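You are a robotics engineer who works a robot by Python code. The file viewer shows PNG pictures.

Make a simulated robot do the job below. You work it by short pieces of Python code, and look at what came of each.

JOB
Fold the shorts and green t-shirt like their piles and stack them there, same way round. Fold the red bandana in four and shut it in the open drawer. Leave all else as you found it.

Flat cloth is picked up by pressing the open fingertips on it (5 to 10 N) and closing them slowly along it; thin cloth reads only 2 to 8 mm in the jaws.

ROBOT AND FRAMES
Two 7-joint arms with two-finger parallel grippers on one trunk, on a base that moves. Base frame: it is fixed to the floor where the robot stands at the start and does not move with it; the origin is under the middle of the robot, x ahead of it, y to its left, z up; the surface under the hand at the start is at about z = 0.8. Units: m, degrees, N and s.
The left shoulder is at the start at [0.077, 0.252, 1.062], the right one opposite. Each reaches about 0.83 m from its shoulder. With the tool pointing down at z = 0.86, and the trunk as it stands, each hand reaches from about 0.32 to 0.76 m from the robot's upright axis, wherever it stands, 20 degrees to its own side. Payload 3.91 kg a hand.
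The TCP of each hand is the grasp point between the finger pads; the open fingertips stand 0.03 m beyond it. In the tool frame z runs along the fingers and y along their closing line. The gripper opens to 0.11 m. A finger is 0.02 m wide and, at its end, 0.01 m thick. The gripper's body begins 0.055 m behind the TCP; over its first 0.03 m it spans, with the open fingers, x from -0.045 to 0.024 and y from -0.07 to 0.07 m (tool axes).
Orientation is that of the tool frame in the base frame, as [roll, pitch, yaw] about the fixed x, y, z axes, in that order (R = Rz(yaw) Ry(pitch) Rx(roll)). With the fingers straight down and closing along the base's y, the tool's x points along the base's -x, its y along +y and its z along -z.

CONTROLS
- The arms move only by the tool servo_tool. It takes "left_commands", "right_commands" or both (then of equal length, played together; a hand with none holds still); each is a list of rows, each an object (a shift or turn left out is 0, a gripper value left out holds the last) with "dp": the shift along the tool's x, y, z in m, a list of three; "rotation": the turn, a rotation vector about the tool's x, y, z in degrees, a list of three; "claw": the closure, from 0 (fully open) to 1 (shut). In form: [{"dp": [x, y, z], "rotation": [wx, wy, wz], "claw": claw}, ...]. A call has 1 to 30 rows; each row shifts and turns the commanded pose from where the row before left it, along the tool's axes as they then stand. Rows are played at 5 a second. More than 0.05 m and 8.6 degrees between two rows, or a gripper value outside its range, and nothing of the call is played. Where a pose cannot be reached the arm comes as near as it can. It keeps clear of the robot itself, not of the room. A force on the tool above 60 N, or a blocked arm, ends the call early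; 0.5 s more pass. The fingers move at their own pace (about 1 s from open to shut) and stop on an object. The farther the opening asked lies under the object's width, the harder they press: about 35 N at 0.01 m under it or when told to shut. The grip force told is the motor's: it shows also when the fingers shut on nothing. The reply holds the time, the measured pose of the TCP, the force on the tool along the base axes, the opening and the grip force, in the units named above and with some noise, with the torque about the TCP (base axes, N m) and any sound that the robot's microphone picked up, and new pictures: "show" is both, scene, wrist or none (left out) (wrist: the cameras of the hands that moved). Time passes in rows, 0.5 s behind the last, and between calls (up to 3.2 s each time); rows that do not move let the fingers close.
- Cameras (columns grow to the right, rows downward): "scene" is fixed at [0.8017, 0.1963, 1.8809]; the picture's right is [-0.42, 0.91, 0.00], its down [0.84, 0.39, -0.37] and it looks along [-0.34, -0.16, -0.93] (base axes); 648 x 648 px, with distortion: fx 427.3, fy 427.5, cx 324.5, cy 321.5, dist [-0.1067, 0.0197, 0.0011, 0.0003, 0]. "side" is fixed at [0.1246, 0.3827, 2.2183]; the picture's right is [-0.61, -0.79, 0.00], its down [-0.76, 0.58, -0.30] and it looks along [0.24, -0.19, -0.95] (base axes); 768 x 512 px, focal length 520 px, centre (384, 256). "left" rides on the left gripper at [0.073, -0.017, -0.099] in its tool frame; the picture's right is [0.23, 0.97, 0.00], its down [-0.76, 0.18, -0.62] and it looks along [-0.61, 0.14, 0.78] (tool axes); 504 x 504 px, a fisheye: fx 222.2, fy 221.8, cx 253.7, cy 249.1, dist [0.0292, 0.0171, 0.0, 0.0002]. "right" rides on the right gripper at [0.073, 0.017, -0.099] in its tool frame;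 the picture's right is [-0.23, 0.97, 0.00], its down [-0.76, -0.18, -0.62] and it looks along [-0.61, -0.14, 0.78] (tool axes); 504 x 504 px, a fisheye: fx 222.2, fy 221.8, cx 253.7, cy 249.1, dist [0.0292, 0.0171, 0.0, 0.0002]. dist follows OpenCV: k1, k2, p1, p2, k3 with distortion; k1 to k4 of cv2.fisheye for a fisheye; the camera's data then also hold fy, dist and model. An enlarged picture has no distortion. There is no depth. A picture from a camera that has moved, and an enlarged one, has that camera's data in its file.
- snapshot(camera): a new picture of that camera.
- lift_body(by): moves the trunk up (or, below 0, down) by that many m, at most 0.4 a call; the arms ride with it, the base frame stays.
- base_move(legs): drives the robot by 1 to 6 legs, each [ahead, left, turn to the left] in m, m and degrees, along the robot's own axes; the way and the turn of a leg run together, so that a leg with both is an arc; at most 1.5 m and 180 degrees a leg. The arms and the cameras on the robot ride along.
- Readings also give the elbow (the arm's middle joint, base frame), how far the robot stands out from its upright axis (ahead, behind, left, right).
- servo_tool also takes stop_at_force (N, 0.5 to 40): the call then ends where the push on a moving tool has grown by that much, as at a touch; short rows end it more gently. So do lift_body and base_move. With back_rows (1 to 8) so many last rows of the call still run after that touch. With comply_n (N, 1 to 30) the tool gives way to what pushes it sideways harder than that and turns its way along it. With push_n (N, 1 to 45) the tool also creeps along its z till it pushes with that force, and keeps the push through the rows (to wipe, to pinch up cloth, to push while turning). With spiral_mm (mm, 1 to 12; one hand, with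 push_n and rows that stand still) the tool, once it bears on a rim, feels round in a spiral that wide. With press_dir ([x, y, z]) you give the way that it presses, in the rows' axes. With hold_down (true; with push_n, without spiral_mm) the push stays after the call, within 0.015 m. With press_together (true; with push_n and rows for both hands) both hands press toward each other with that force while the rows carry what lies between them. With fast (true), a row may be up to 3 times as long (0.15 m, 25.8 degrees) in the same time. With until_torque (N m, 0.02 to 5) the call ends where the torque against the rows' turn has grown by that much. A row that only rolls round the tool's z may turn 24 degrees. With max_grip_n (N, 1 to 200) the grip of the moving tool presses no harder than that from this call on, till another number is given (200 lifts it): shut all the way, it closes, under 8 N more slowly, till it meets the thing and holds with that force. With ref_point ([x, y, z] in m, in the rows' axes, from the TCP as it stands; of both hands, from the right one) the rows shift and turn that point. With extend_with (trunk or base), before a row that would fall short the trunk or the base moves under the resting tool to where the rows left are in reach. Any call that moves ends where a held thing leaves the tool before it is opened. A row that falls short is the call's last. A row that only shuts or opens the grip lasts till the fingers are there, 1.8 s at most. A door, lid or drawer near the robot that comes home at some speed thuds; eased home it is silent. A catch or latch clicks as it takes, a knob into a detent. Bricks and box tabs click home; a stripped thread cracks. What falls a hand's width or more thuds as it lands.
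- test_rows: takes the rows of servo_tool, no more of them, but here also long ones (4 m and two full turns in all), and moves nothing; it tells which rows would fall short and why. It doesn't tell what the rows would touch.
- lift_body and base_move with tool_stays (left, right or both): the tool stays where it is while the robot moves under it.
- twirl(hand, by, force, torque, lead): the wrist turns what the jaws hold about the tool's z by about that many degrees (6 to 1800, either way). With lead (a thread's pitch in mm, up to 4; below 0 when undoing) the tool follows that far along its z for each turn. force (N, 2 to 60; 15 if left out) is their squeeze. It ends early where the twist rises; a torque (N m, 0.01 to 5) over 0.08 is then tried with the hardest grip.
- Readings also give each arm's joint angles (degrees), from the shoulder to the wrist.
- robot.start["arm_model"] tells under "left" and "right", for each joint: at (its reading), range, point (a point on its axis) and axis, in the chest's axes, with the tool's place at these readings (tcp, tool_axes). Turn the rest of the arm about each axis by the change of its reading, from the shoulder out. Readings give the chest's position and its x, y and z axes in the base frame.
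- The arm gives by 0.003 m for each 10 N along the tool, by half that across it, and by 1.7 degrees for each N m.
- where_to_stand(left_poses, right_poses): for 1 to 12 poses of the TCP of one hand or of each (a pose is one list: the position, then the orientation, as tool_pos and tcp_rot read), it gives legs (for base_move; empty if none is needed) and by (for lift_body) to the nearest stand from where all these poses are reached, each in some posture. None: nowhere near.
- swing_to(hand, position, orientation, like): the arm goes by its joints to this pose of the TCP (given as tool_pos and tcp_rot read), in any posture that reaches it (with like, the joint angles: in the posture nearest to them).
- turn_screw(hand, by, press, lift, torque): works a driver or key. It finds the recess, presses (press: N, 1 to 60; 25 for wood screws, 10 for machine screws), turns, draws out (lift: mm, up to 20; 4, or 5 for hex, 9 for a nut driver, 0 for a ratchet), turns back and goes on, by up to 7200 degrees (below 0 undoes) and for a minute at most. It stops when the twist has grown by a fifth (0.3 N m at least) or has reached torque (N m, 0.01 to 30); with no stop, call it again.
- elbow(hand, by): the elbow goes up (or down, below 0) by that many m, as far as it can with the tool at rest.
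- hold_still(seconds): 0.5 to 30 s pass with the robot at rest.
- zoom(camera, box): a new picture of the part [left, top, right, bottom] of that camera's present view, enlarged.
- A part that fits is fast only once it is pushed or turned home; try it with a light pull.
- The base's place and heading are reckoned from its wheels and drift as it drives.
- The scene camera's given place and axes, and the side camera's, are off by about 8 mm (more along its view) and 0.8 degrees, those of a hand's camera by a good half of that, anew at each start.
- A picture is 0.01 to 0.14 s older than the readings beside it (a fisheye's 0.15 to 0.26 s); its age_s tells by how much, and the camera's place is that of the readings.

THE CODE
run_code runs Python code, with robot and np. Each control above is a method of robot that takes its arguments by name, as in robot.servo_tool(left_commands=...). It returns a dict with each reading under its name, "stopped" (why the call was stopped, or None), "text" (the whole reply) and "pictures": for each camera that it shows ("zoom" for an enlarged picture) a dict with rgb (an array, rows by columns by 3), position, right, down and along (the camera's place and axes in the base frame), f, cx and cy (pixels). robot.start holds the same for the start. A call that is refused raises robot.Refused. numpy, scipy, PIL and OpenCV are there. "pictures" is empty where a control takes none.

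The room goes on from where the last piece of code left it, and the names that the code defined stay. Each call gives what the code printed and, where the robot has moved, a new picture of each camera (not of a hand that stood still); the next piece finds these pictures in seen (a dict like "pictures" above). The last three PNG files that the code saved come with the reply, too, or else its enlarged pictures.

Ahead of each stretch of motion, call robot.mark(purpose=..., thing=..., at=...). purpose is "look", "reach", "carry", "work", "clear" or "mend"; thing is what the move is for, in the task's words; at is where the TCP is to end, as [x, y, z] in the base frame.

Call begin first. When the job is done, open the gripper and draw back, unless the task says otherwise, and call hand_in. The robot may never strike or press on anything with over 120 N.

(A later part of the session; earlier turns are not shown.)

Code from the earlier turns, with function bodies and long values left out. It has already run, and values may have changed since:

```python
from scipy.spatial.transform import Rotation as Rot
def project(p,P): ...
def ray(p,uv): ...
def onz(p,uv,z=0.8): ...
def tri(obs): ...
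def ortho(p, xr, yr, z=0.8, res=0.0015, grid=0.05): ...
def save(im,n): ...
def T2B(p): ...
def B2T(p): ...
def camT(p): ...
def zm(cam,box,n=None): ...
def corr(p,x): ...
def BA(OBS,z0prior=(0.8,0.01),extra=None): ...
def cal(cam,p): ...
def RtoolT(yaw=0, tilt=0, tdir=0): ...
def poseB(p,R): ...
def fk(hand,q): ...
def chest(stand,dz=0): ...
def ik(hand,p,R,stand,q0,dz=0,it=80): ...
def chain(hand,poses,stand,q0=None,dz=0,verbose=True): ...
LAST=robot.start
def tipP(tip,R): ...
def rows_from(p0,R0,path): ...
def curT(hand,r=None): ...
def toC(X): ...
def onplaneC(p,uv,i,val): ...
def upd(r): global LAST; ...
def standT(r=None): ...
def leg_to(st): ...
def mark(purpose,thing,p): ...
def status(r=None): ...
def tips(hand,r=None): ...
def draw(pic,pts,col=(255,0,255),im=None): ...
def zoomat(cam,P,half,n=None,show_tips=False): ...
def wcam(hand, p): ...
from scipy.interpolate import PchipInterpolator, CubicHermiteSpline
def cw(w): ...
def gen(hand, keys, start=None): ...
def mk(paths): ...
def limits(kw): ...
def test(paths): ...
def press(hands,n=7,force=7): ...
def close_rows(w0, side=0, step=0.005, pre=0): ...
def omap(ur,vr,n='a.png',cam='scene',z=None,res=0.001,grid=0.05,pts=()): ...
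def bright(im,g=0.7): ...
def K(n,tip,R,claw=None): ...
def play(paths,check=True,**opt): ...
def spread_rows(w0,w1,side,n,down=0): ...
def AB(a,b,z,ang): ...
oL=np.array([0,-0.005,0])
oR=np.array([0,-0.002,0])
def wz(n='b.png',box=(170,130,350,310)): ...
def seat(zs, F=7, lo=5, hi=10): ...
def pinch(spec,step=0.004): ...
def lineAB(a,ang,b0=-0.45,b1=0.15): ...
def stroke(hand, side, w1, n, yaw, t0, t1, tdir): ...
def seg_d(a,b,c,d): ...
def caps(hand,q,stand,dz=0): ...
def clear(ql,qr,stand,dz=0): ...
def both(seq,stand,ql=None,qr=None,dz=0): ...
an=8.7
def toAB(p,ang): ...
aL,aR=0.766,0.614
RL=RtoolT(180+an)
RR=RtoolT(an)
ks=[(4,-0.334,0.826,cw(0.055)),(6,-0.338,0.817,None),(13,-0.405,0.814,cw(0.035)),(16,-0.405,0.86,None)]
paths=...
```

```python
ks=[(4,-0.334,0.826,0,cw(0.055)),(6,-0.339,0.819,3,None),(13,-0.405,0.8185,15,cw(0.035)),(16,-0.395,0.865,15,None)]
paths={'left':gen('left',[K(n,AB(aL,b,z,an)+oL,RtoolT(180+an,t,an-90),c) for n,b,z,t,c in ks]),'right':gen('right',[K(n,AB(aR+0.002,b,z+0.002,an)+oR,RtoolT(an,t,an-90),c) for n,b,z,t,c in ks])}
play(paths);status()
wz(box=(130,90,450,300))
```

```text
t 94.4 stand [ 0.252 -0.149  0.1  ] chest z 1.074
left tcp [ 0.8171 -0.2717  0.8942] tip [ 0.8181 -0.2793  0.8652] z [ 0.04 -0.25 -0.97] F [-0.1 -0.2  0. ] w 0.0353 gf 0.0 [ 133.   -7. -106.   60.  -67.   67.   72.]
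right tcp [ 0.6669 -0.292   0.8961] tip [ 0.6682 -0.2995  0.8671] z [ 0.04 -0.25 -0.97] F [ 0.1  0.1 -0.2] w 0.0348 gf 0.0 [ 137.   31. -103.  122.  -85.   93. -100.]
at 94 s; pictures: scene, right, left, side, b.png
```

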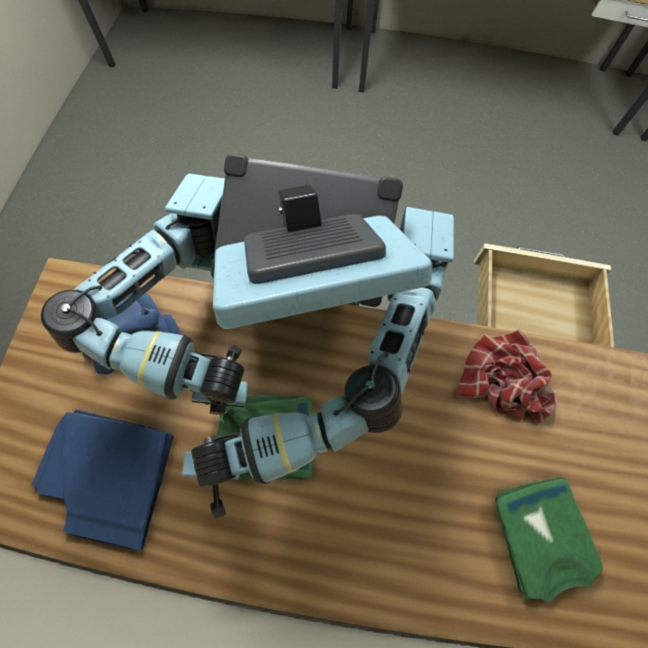

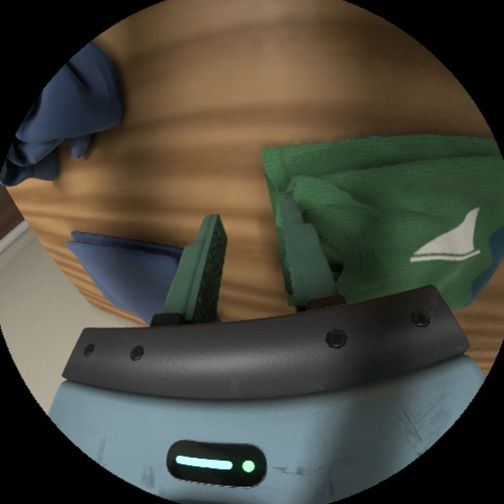

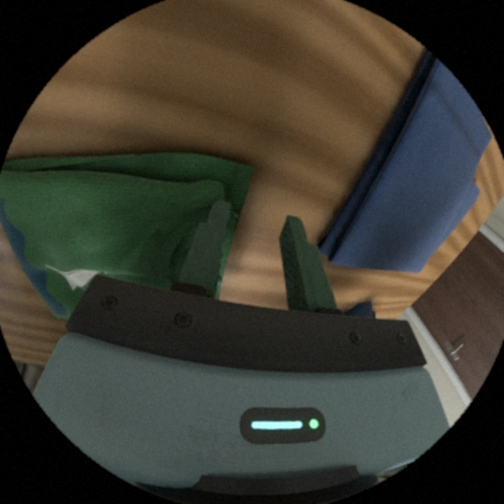

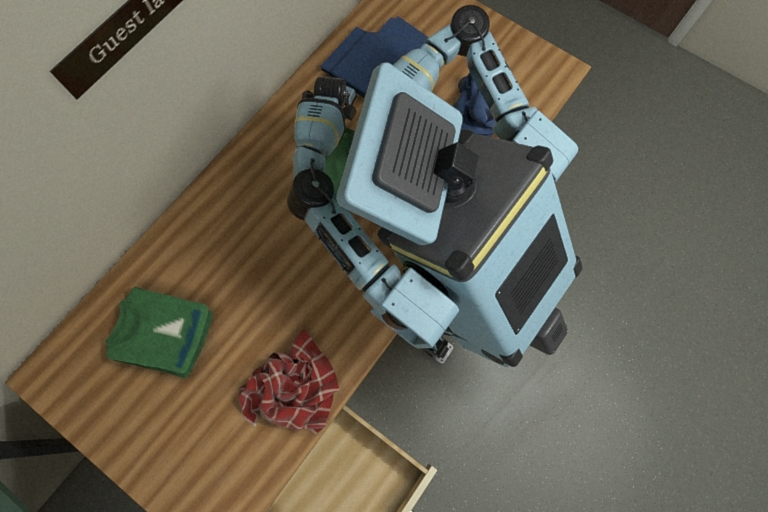

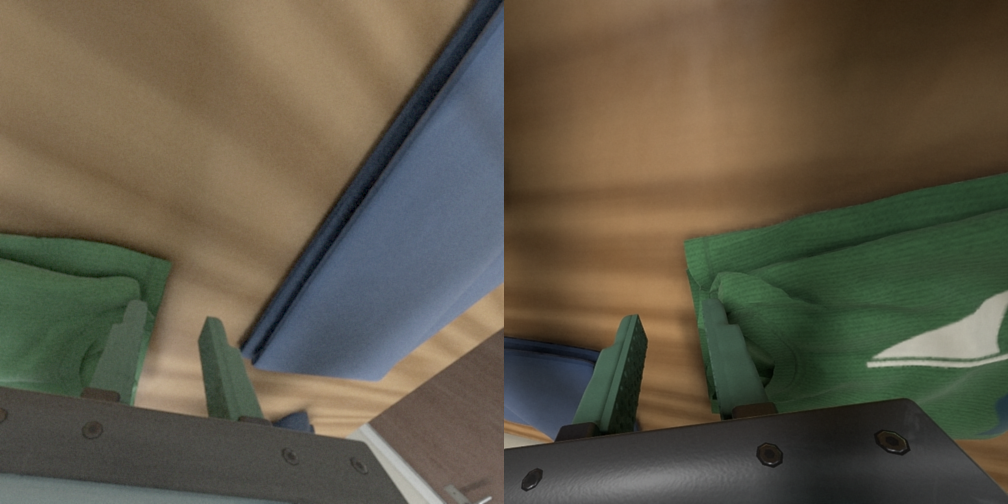

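```python
D=24.5
p,im=omap((0.65,1.05),(0.33,0.73),z=0.835,res=0.0006)
def PD(s,l,z,o=(0.741,0.475)): return np.array([o[0],o[1],0])+AB(s,l,z,D)
def layseq(yl,yr,tilts):
    out=[]
    for (s,z),t in zip([(0.02,1.09),(0.25,1.07),(0.14,0.97),(0.02,0.85)],tilts):
        out.append((tipP(PD(s,0.075,z),RtoolT(yl,t,D)),tipP(PD(s,-0.075,z),RtoolT(yr,t,D))))
    return out
for st in [(0.21,0.165,27),(0.225,0.16,22)]:
  for yr in (an,an-180):
    print(st,yr)
    qr0=np.array(LAST['right_joint angles']);qr0[6]+=(0 if yr==an else 180)
    ql,qr=both([(tipP(AB(aL,-0.19,0.81,an),RtoolT(180+an)),tipP(AB(aR,-0.19,0.81,an),RtoolT(yr)))],standT(),None,qr0)
    mid=[(tipP(PD(-0.05,0.075,1.09)+[0,-0.2,0],RtoolT(180+an+80,20,0)),tipP(PD(-0.05,-0.075,1.09)+[0,-0.2,0],RtoolT(yr+80,20,0)))]
    both(mid+layseq(180+an+105.8,yr+105.8,(45,70,45,12)),st,ql,qr)
```

```text
(0.21, 0.165, 27) 8.7
L [ 0.79 -0.07  0.84] 0.000 [ 138   18 -117   91  -74   68   75] R [ 0.64 -0.09  0.84] 0.000 [126   5 -99 106 -88  80 -88] (np.float64(0.034), 'fore', 'fore')
L [0.65 0.32 1.12] 0.000 [ 167    7 -102   90  -61   74  141] R [0.72 0.19 1.12] 0.008 [ 148   42  -78  114  -80  112 -169] (np.float64(0.035), 'fore', 'fore')
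L [0.71 0.54 1.11] 0.000 [ 166   26 -116   98  -94   62  162] R [0.77 0.41 1.11] 0.032 [ 167   13 -118  102 -104   65 -169] (np.float64(0.046), 'fore', 'fore')
L [0.91 0.64 1.08] 0.000 [ 143    7 -121   50 -120   34  162] R [0.97 0.5  1.08] 0.018 [ 151   -5 -144   54 -119   34 -169] (np.float64(0.051), 'fore', 'fore')
L [0.82 0.59 0.99] 0.000 [ 147   16 -120   74 -102   50  156] R [0.88 0.46 0.99] 0.026 [ 160   -2 -144   81 -102   37 -169] (np.float64(0.054), 'fore', 'fore')
L [0.72 0.55 0.88] 0.000 [ 140   18 -118   79  -78   65  144] R [0.78 0.41 0.88] 0.034 [ 160   -1 -144   96  -83   35 -169] (np.float64(0.068), 'mot', 'mot')
(0.21, 0.165, 27) -171.3
L [ 0.79 -0.07  0.84] 0.000 [ 138   18 -117   91  -74   68   75] R [ 0.64 -0.09  0.84] 0.000 [126   5 -99 106 -88  80  92] (np.float64(0.011), 'wrist', 'cam')
L [0.65 0.32 1.12] 0.000 [ 167    7 -102   90  -61   74  141] R [0.72 0.19 1.12] 0.000 [152  43 -83 112 -79 109   7] (np.float64(0.015), 'body', 'cam')
L [0.71 0.54 1.11] 0.000 [ 166   26 -116   98  -94   62  162] R [0.77 0.41 1.11] 0.000 [ 146   17  -89   92 -110   87  -13] (np.float64(0.009), 'wrist', 'cam')
L [0.91 0.64 1.08] 0.000 [ 143    7 -121   50 -120   34  162] R [0.97 0.5  1.08] 0.000 [ 133    0  -98   42 -137   49  -23] (np.float64(0.009), 'wrist', 'cam')
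L [0.82 0.59 0.99] 0.000 [ 147   16 -120   74 -102   50  156] R [0.88 0.46 0.99] 0.000 [ 132   10  -95   68 -121   70  -23] (np.float64(0.009), 'wrist', 'cam')
L [0.72 0.55 0.88] 0.000 [ 140   18 -118   79  -78   65  144] R [0.78 0.41 0.88] 0.000 [124  12 -92  73 -99  84 -26] (np.float64(0.009), 'wrist', 'cam')
(0.225, 0.16, 22) 8.7
L [ 0.79 -0.07  0.84] 0.000 [ 138   18 -117   91  -74   68   75] R [ 0.64 -0.09  0.84] 0.000 [126   5 -99 106 -88  80 -88] (np.float64(0.034), 'fore', 'fore')
L [0.65 0.32 1.12] 0.000 [ 167   15 -100   99  -64   77  147] R [0.72 0.19 1.12] 0.007 [ 146   34  -75  111  -82  112 -169] (np.float64(0.036), 'fore', 'fore')
L [0.71 0.54 1.11] 0.000 [ 167   36 -114  107  -98   69  164] R [0.77 0.41 1.11] 0.033 [ 167    6 -116   98 -102   62 -169] (np.float64(0.05), 'fore', 'fore')
L [0.91 0.64 1.08] 0.000 [ 145   20 -118   66 -131   41  169] R [0.97 0.5  1.08] 0.024 [ 150  -13 -144   50 -116   32 -169] (np.float64(0.056), 'fore', 'fore')
L [0.82 0.59 0.99] 0.000 [ 148   28 -119   86 -109   54  161] R [0.88 0.46 0.99] 0.029 [ 160  -10 -144   77  -99   34 -169] (np.float64(0.059), 'fore', 'fore')
L [0.72 0.55 0.88] 0.000 [ 142   29 -119   90  -83   66  150] R [0.78 0.41 0.88] 0.037 [ 152    0 -133   93  -91   45 -169] (np.float64(0.082), 'mot', 'mot')
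(0.225, 0.16, 22) -171.3
L [ 0.79 -0.07  0.84] 0.000 [ 138   18 -117   91  -74   68   75] R [ 0.64 -0.09  0.84] 0.000 [126   5 -99 106 -88  80  92] (np.float64(0.011), 'wrist', 'cam')
L [0.65 0.32 1.12] 0.000 [ 167   15 -100   99  -64   77  147] R [0.72 0.19 1.12] 0.000 [152  35 -83 109 -79 107   7] (np.float64(0.015), 'body', 'cam')
L [0.71 0.54 1.11] 0.000 [ 167   36 -114  107  -98   69  164] R [0.77 0.41 1.11] 0.000 [ 147    9  -89   87 -110   85  -14] (np.float64(0.009), 'wrist', 'cam')
L [0.91 0.64 1.08] 0.000 [ 145   20 -118   66 -131   41  169] R [0.97 0.5  1.08] 0.000 [ 132  -13  -97   28 -132   44  -29] (np.float64(0.009), 'wrist', 'cam')
L [0.82 0.59 0.99] 0.000 [ 148   28 -119   86 -109   54  161] R [0.88 0.46 0.99] 0.000 [ 132    1  -94   62 -120   69  -25] (np.float64(0.009), 'wrist', 'cam')
L [0.72 0.55 0.88] 0.000 [ 142   29 -119   90  -83   66  150] R [0.78 0.41 0.88] 0.000 [123   3 -91  67 -99  84 -28] (np.float64(0.009), 'wrist', 'cam')
at 94 s; pictures: a.png
```

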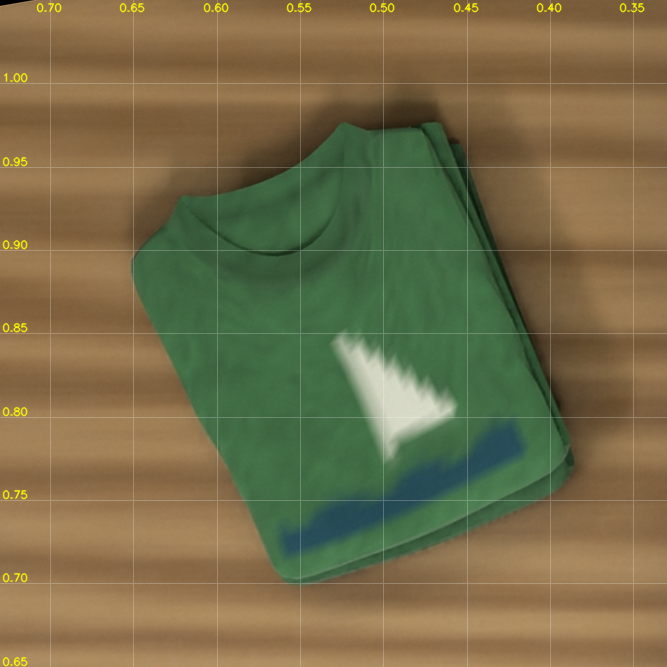

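```python
mark('reach','folded green t-shirt, folded edge',(0.79,-0.08,0.84))
paths={'left':gen('left',[K(10,AB(0.79,-0.17,0.90,an),RtoolT(180+an),cw(0.055)),K(22,AB(0.80,-0.08,0.90,an),RtoolT(180+an),cw(0.055))]),
       'right':gen('right',[K(11,AB(0.58,-0.34,0.885,an),RtoolT(-65)),K(24,AB(0.565,-0.25,0.885,an),RtoolT(-150),cw(0.055))])}
print(limits(mk(paths)))
play(paths);status()
omap((0.55,0.9),(-0.36,0.02),z=0.815,res=0.0005)
```

```text
{'left_commands': (24, np.float64(0.029), np.float64(2.1)), 'right_commands': (24, np.float64(0.009), np.float64(8.3))}
t 99.5 stand [ 0.252 -0.149  0.1  ] chest z 1.0738
left tcp [0.8029 0.042  0.9301] tip [0.803  0.0419 0.9001] z [ 0. -0. -1.] F [ 0.2 -0.6 -0.1] w 0.0553 gf 0.0 [ 146.   34. -114.   94.  -71.   79.   62.]
right tcp [ 0.5966 -0.1609  0.9139] tip [ 0.5964 -0.1612  0.8839] z [-0.01 -0.01 -1.  ] F [0.  0.4 0. ] w 0.0548 gf 0.2 [ 146.   15. -104.  122.  -73.   73.   72.]
at 100 s; pictures: scene, right, left, side, a.png
```

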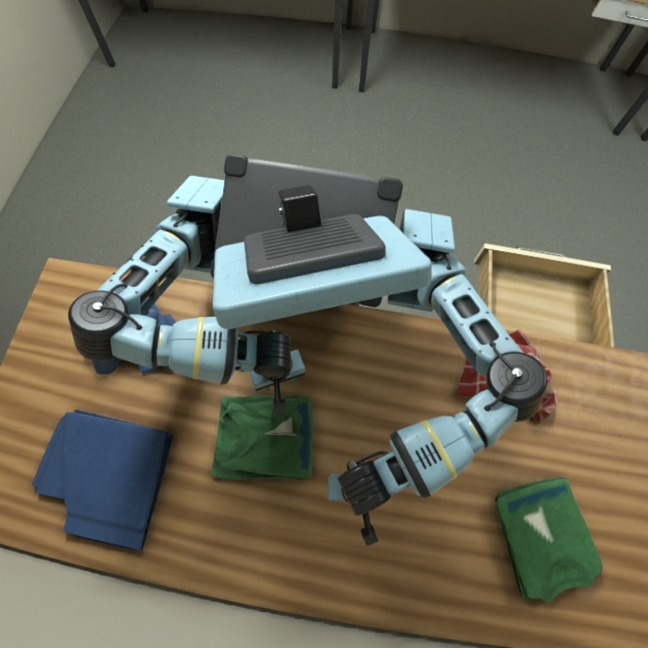

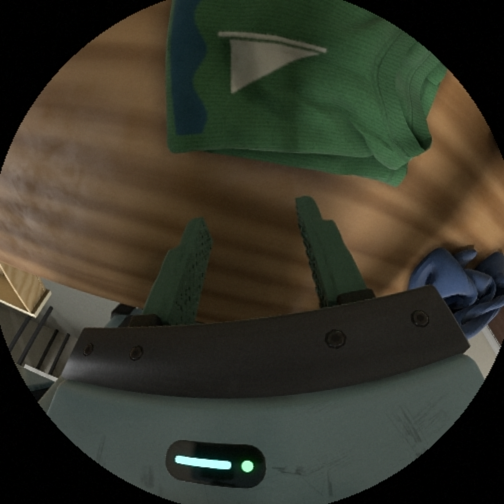

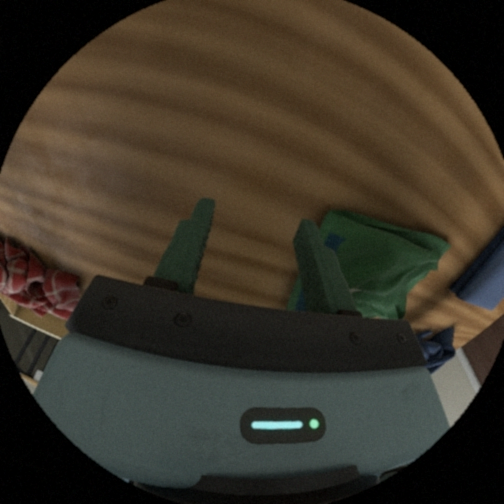

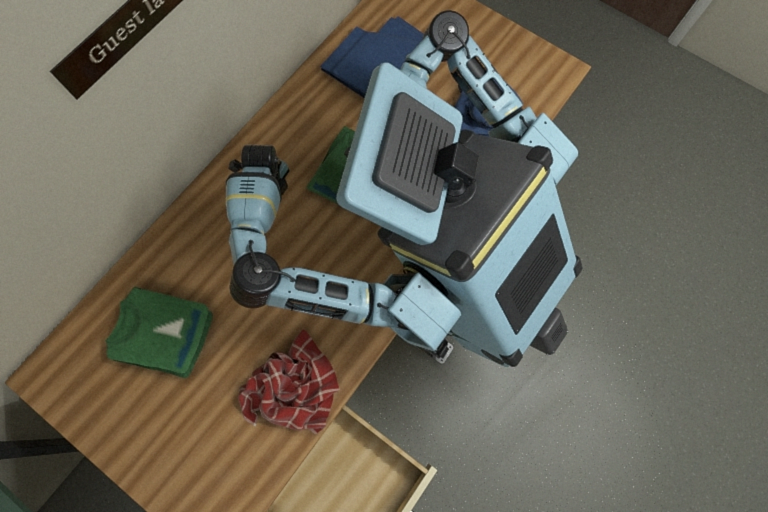

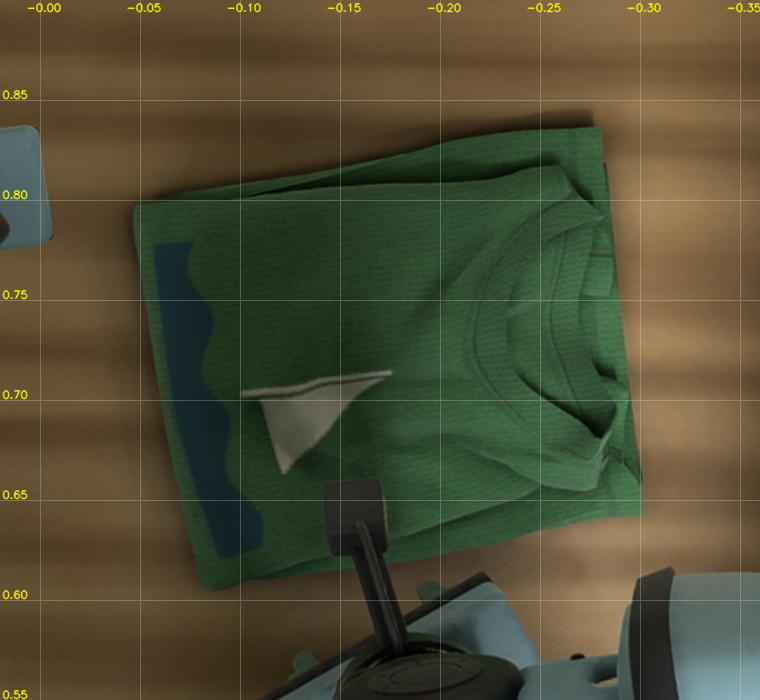

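```python
RL=RtoolT(180+an,4,180+an);RR=RtoolT(an-180,4,an)
paths={'left':gen('left',[K(7,AB(0.765,-0.195,0.855,an)+oL,RL),K(11,AB(0.762,-0.2075,0.826,an)+oL,RL)]),
       'right':gen('right',[K(7,AB(0.598,-0.215,0.85,an)+oR,RR),K(11,AB(0.604,-0.2125,0.826,an)+oR,RR)])}
play(paths);status();wz(box=(140,120,380,320))
```

```text
t 102.2 stand [ 0.252 -0.149  0.1  ] chest z 1.0735
left tcp [ 0.7865 -0.0944  0.855 ] tip [ 0.7845 -0.0945  0.8251] z [-0.07 -0.   -1.  ] F [-0.1 -0.4  0.1] w 0.0553 gf 0.1 [ 137.   14. -114.   85.  -70.   73.   73.]
right tcp [ 0.6273 -0.1212  0.8562] tip [ 0.6296 -0.1208  0.8263] z [ 0.08  0.01 -1.  ] F [0.  0.  0.2] w 0.0548 gf 0.1 [ 143.    6. -111.  115.  -83.   65.   96.]
at 102 s; pictures: scene, right, left, side, b.png
```

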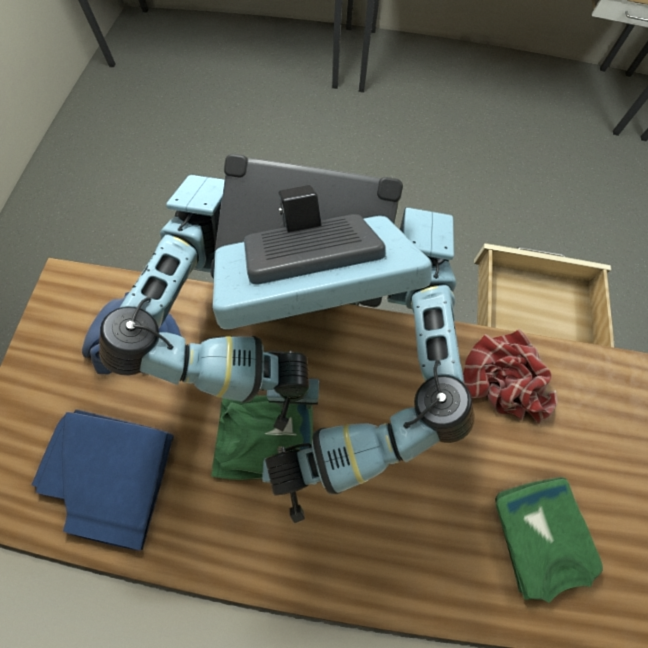

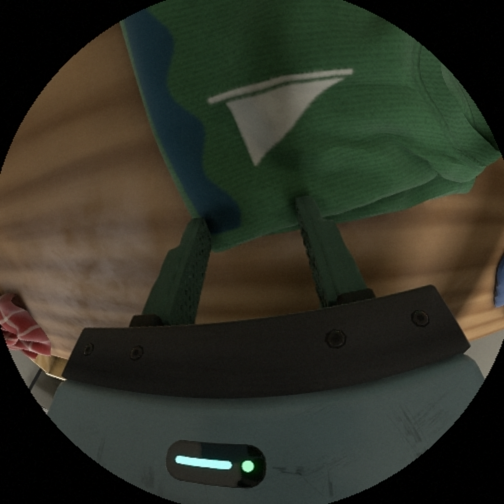

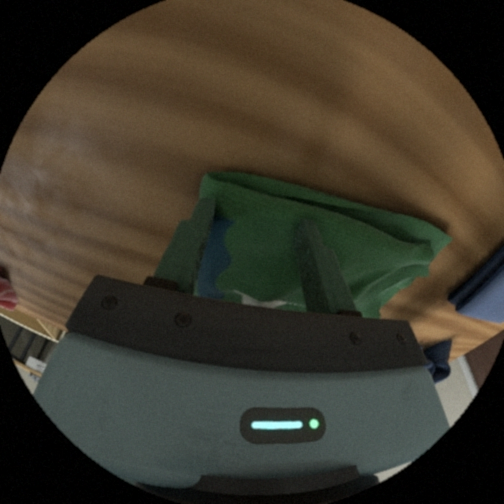

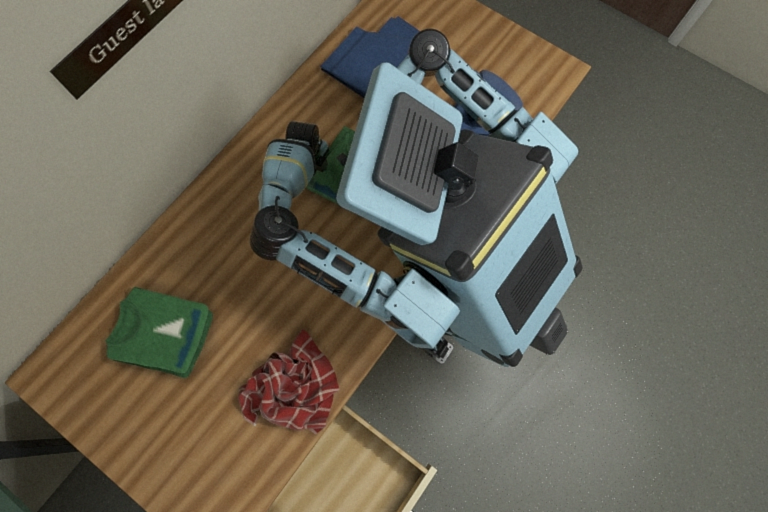

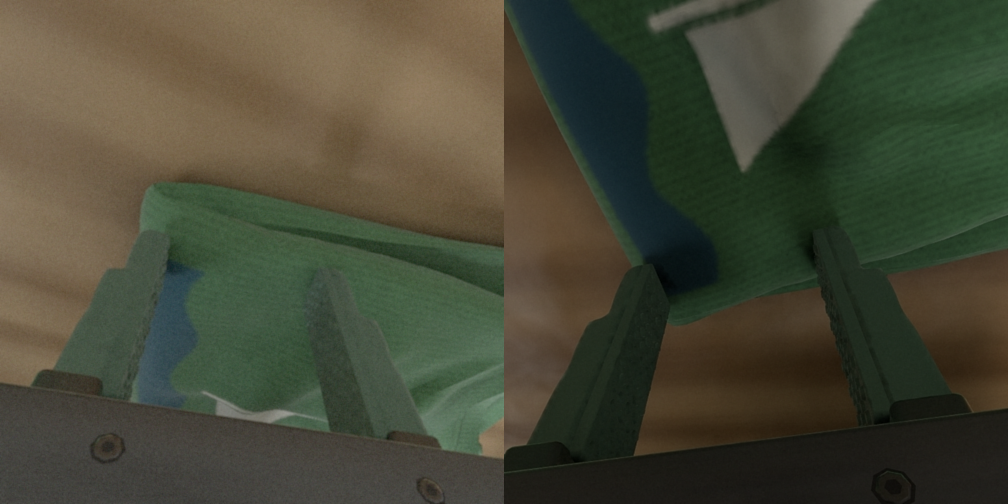

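```python
play({'left':gen('left',[K(3,AB(0.762,-0.2105,0.813,an)+oL,RL)]),'right':gen('right',[K(3,AB(0.606,-0.2145,0.813,an)+oR,RR)])})
seat({'left':0.8065,'right':0.807},F=9,lo=7,hi=11.5);pinch({'left':1,'right':1},0.005);status();wz(box=(140,120,380,320))
```

```text
F {'left': 8.7, 'right': 7.0}
t 106.6 stand [ 0.252 -0.149  0.1  ] chest z 1.0733
left tcp [ 0.791  -0.1221  0.8373] tip [ 0.7888 -0.1223  0.8074] z [-0.07 -0.01 -1.  ] F [-1.3  2.   8.3] w 0.0102 gf 33.5 [ 134.   10. -113.   80.  -70.   73.   73.]
right tcp [ 0.633  -0.145   0.8392] tip [ 0.635  -0.1443  0.8093] z [ 0.07  0.02 -1.  ] F [ 0.4  3.6 11.7] w 0.0094 gf 34.9 [ 141.   10. -114.  117.  -86.   64.   94.]
at 107 s; pictures: scene, right, left, side, b.png
```

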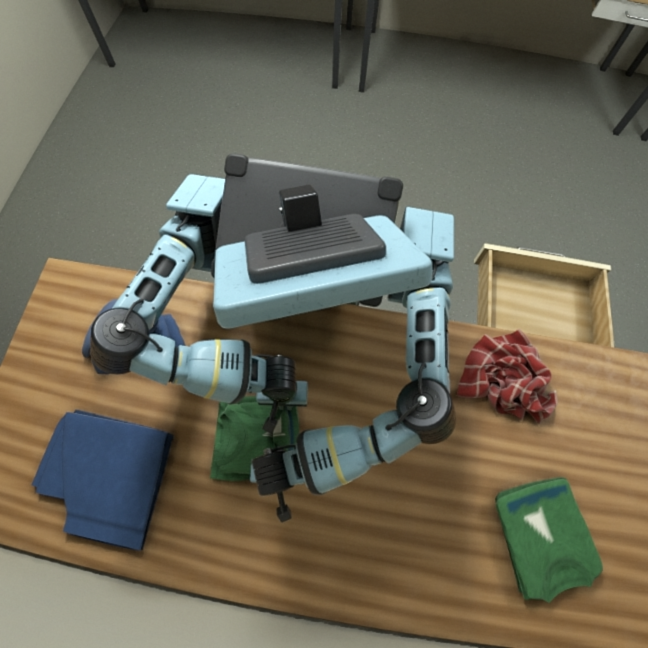

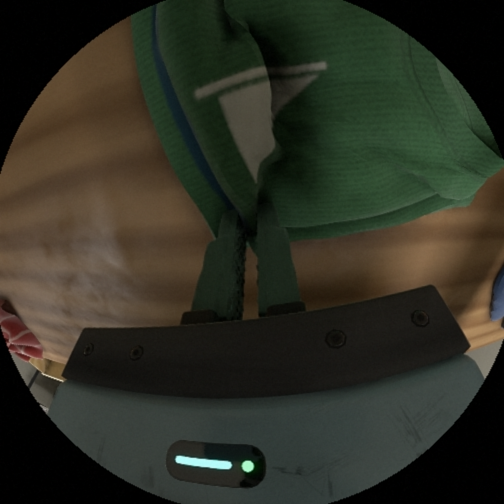

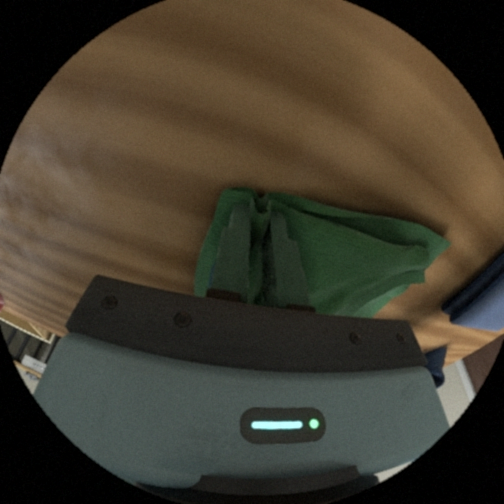

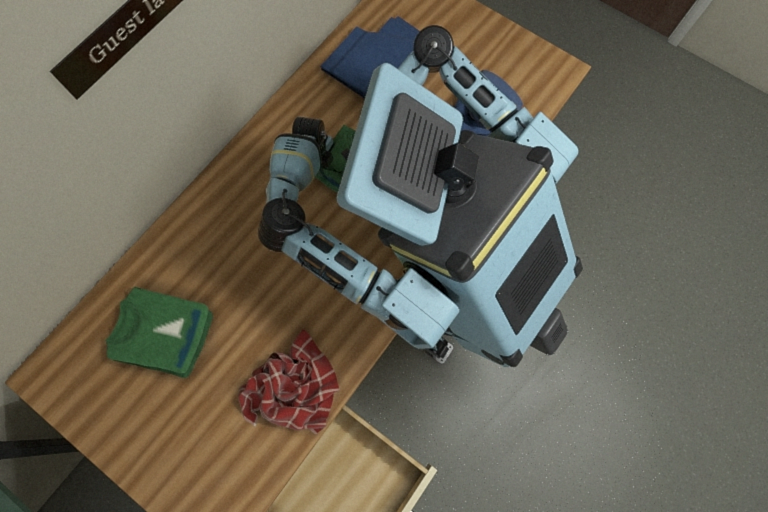

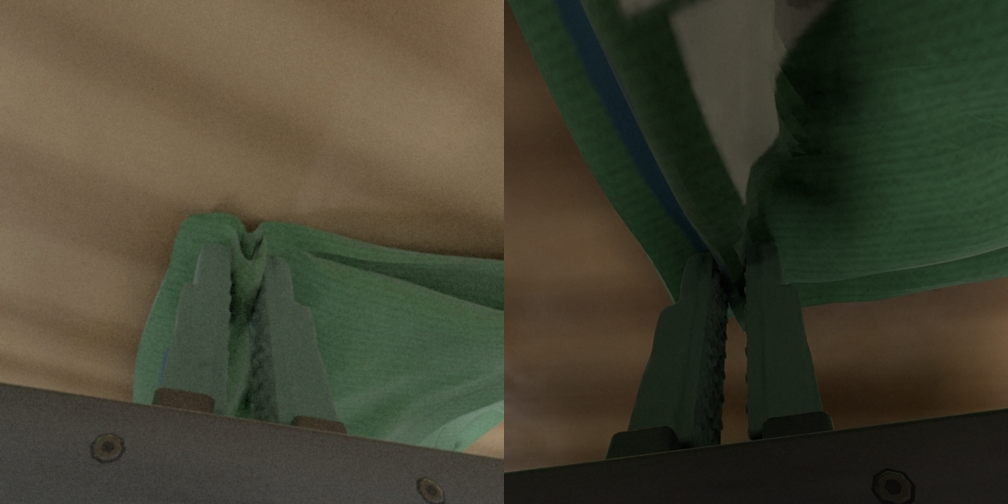

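```python
def frameR(phi,tau):
    a=np.radians(phi);return Rot.from_rotvec(np.array([np.sin(a),-np.cos(a),0])*np.radians(tau)).as_matrix()@Rot.from_euler('z',phi,degrees=True).as_matrix()
class Pair:
    def __init__(s,phi,tau=0):
        s.set(phi,tau)
    def set(s,phi,tau=0):
        T={h:curT(h) for h in('left','right')};tp={h:T[h][0]+0.03*T[h][1][:,2] for h in T}
        s.c=(tp['left']+tp['right'])/2;s.phi,s.tau=phi,tau;F=frameR(phi,tau)
        s.rel={h:(F.T@(T[h][0]-s.c),F.T@T[h][1]) for h in T}
    def pose(s,h,c,phi,tau,dy=0):
        F=frameR(phi,tau);d=s.rel[h][0]+np.array([0,dy*(1 if h=='left' else -1),0]);return np.array(c)+F@d,F@s.rel[h][1]
    def paths(s,keys,start):
        # keys: (row, centre of the fingertips, phi, tau[, widen])
        ts=[0]+[k[0] for k in keys];Y=np.array([np.r_[start[0],start[1],start[2],start[3] if len(start)>3 else 0]]+[np.r_[k[1],k[2],k[3],k[4] if len(k)>4 else 0] for k in keys],float)
        d=PchipInterpolator(ts,Y).derivative()(ts);d[0]*=0.3;d[-1]*=0.2;sp=CubicHermiteSpline(ts,Y,d)
        return {h:[s.pose(h,y[:3],y[3],y[4],y[5])+(None,) for y in sp(np.arange(1,ts[-1]+1))] for h in('left','right')}
def mid():
    return sum(curT(h)[0]+0.03*curT(h)[1][:,2] for h in('left','right'))/2
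PR=Pair(an-90);c0=PR.c;print(c0)
mark('carry','folded green t-shirt to its pile',(0.76,0.56,0.88))
paths=PR.paths([(4,c0+[0.003,-0.02,0.035],an-90,0),(11,c0+[0.03,-0.09,0.19],an-88,0),(18,(0.79,-0.19,1.055),-45,8),(26,(0.83,-0.15,1.075),-2,25)],(c0,an-90,0))
test(paths)
```

```text
[ 0.7119 -0.1333  0.8083]
{'left_commands': (26, np.float64(0.03), np.float64(7.2)), 'right_commands': (26, np.float64(0.031), np.float64(7.2))}
every row is in reach
at 107 s; pictures: scene, side
```

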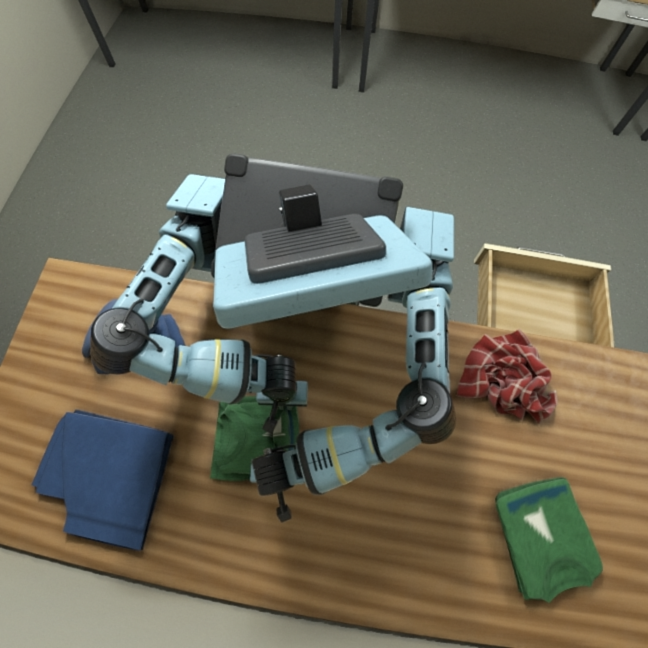

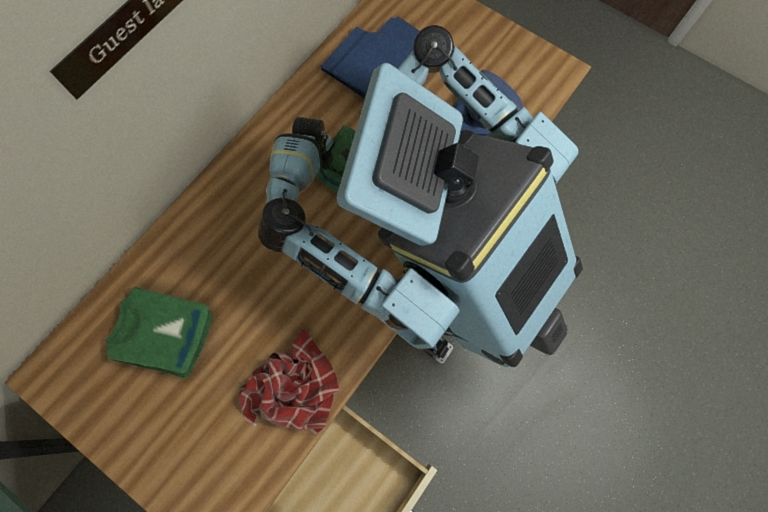

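```python
play(paths);status()
zdc=cal('scene',zm('scene',[465,220,625,380],'a.png'));zds=cal('side',zm('side',[270,392,450,512],'b.png'))
```

```text
t 113.1 stand [ 0.252 -0.15   0.1  ] chest z 1.0733
left tcp [ 0.8221 -0.0697  1.0969] tip [ 0.8346 -0.0725  1.0697] z [ 0.41 -0.09 -0.91] F [ 0.1 -2.1 -0.7] w 0.0094 gf 31.0 [148.  25. -89.  92. -87.  86. 155.]
right tcp [ 0.8145 -0.2297  1.0986] tip [ 0.8269 -0.2283  1.0713] z [ 0.42  0.05 -0.91] F [ 0.   2.1 -0.1] w 0.0083 gf 32.9 [148.  25. -89.  93. -88.  90. -20.]
at 113 s; pictures: scene, right, left, side, a.png, b.png
```

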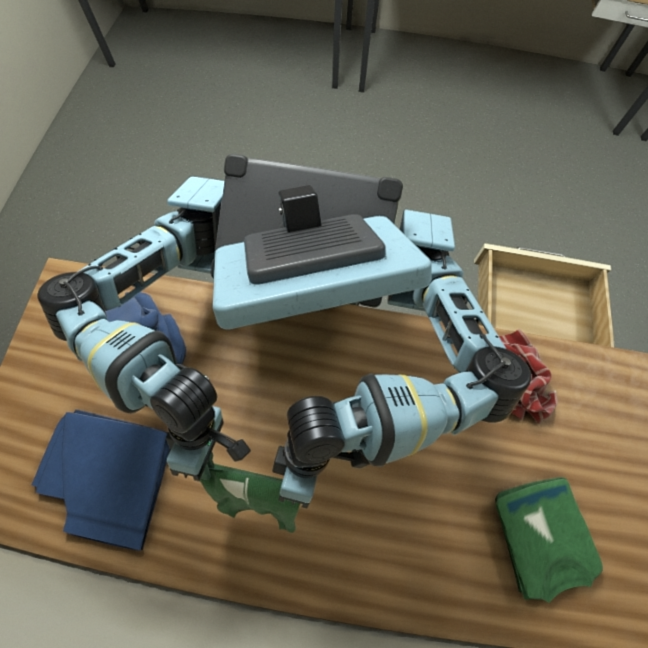

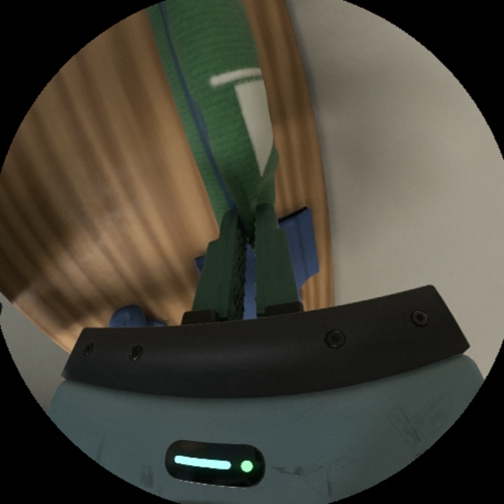

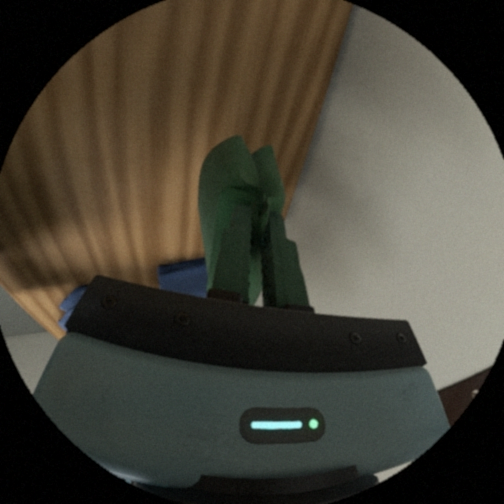

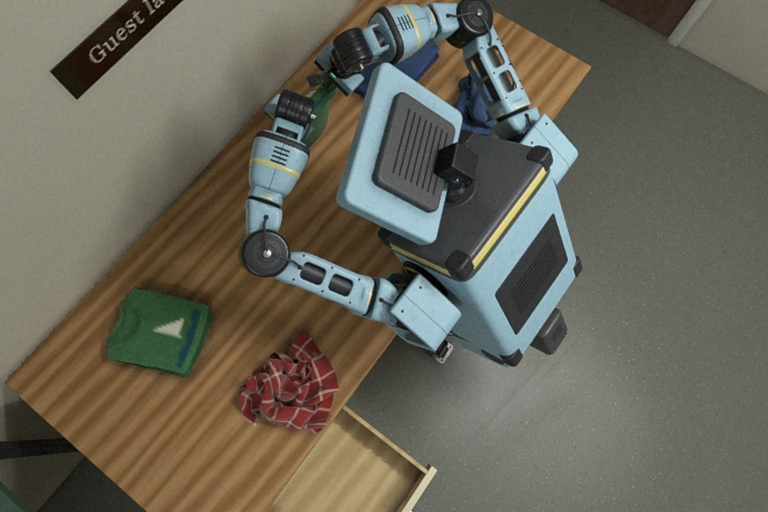

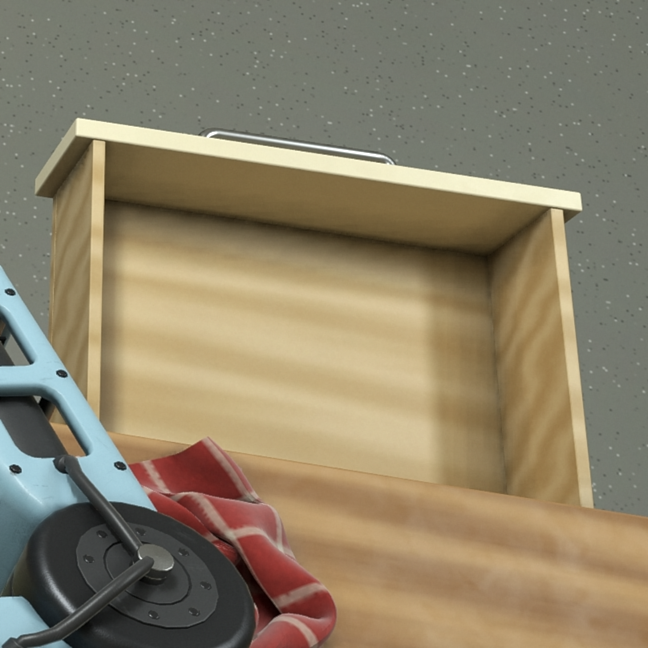

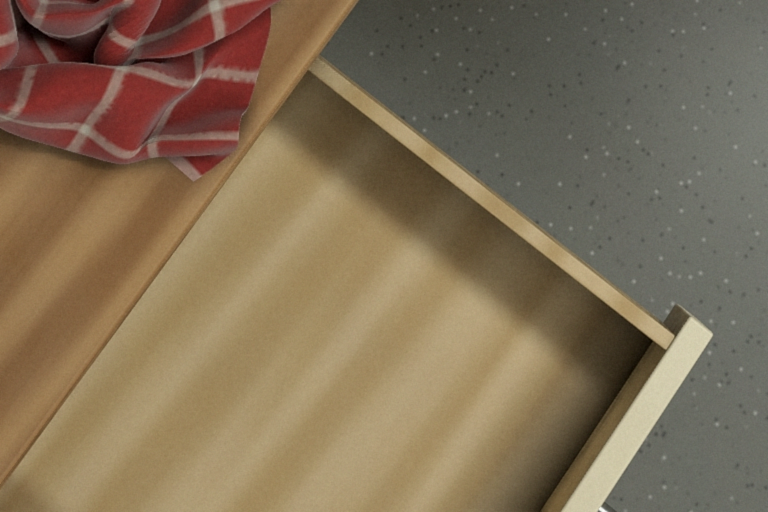

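```python
status()
for n,a,b in [('plate top outer',(78,119),(713,334)),('plate top inner',(76,136),(691,316)),('side top at plate',(99,141),(669,343)),('plate bottom',(36,193),(676,304))]:
    X,e=tri([(zdc,a),(zds,b)]);print(n,X,round(e[0],4))
X=tri([(zdc,(78,119)),(zds,(713,334))])[0];zt=X[2]
print('plate left',onz(zdc,(581,193),zt),onz(zdc,(581,211),zt))
za=zoomat('scene',(0.83,-0.15,0.95),0.16,'a.png');zb=zoomat('side',(0.83,-0.15,0.95),0.16,'b.png')
```

```text
t 113.1 stand [ 0.252 -0.15   0.1  ] chest z 1.0733
left tcp [ 0.8221 -0.0697  1.0969] tip [ 0.8346 -0.0725  1.0697] z [ 0.41 -0.09 -0.91] F [ 0.1 -2.1 -0.7] w 0.0094 gf 31.0 [148.  25. -89.  92. -87.  86. 155.]
right tcp [ 0.8145 -0.2297  1.0986] tip [ 0.8269 -0.2283  1.0713] z [ 0.42  0.05 -0.91] F [ 0.   2.1 -0.1] w 0.0083 gf 32.9 [148.  25. -89.  93. -88.  90. -20.]
plate top outer [0.0381 0.3542 0.7756] 0.0005
plate top inner [0.0543 0.3538 0.7745] 0.0008
side top at plate [0.0557 0.3734 0.7741] 0.0015
plate bottom [0.055  0.3538 0.6811] 0.0018
plate left [0.0328 0.7611 0.7756] [0.05   0.7596 0.7756]
at 114 s; pictures: a.png, b.png
```

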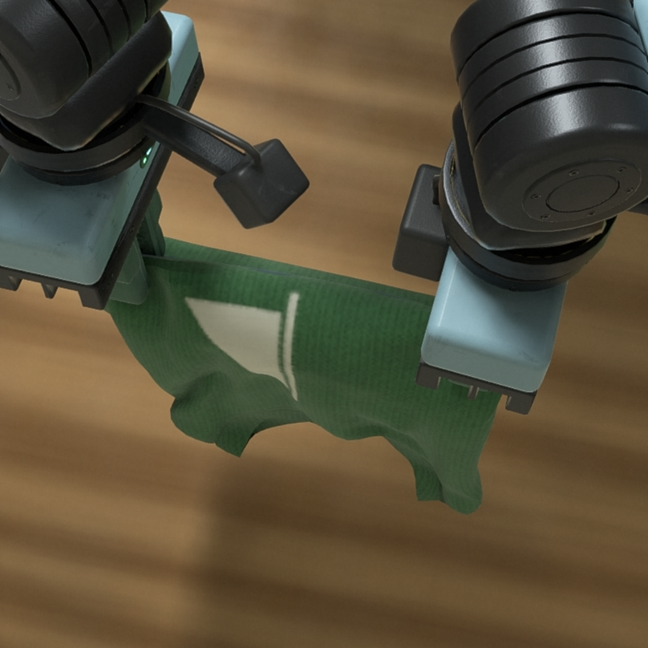

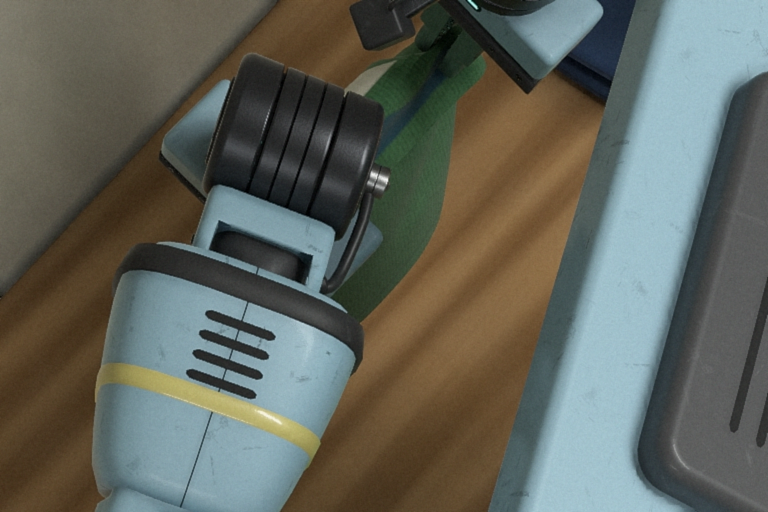

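```python
leg=leg_to((0.205,0.155,27));print(leg)
r=upd(robot.base_move(legs=[leg]));status();print(r['text'][-330:])
print(mid())
za=zoomat('scene',mid()-[0,0,0.1],0.2,'a.png',True);zb=zoomat('side',mid()-[0,0,0.1],0.2,'b.png',True)
```

```text
[0.025812254109516306, 0.30990993993955696, 26.900000000000002]
t 117.4 stand [ 0.205  0.164 28.1  ] chest z 1.0734
left tcp [0.6741 0.4981 1.0974] tip [0.6864 0.5014 1.0702] z [ 0.41  0.11 -0.91] F [ 1.2 -1.6 -0.5] w 0.0091 gf 29.6 [148.  25. -89.  92. -87.  86. 155.]
right tcp [0.7424 0.3532 1.099 ] tip [0.7528 0.3602 1.0717] z [ 0.35  0.23 -0.91] F [-0.8  2.  -0.2] w 0.0082 gf 32.2 [148.  25. -89.  93. -88.  90. -20.]
 -88.6, 92.8, -87.5, 89.6, -20.4]
right_elbow: [0.6671, 0.1922, 1.2019]
trunk travel left (down, up): [-0.326, 0.189]
robot x, y, heading: [0.1548, 0.2125, 43.4]
stands out: [0.6, 0.31, 0.43, 0.43]
chest position: [0.1993, 0.2529, 1.0734]
chest axes: [[0.6168, 0.5791, -0.5332], [-0.6842, 0.7293, 0.0005], [0.3891, 0.3645, 0.846]]
[0.7196 0.4308 1.071 ]
at 118 s; pictures: scene, right, left, side, a.png, b.png
```

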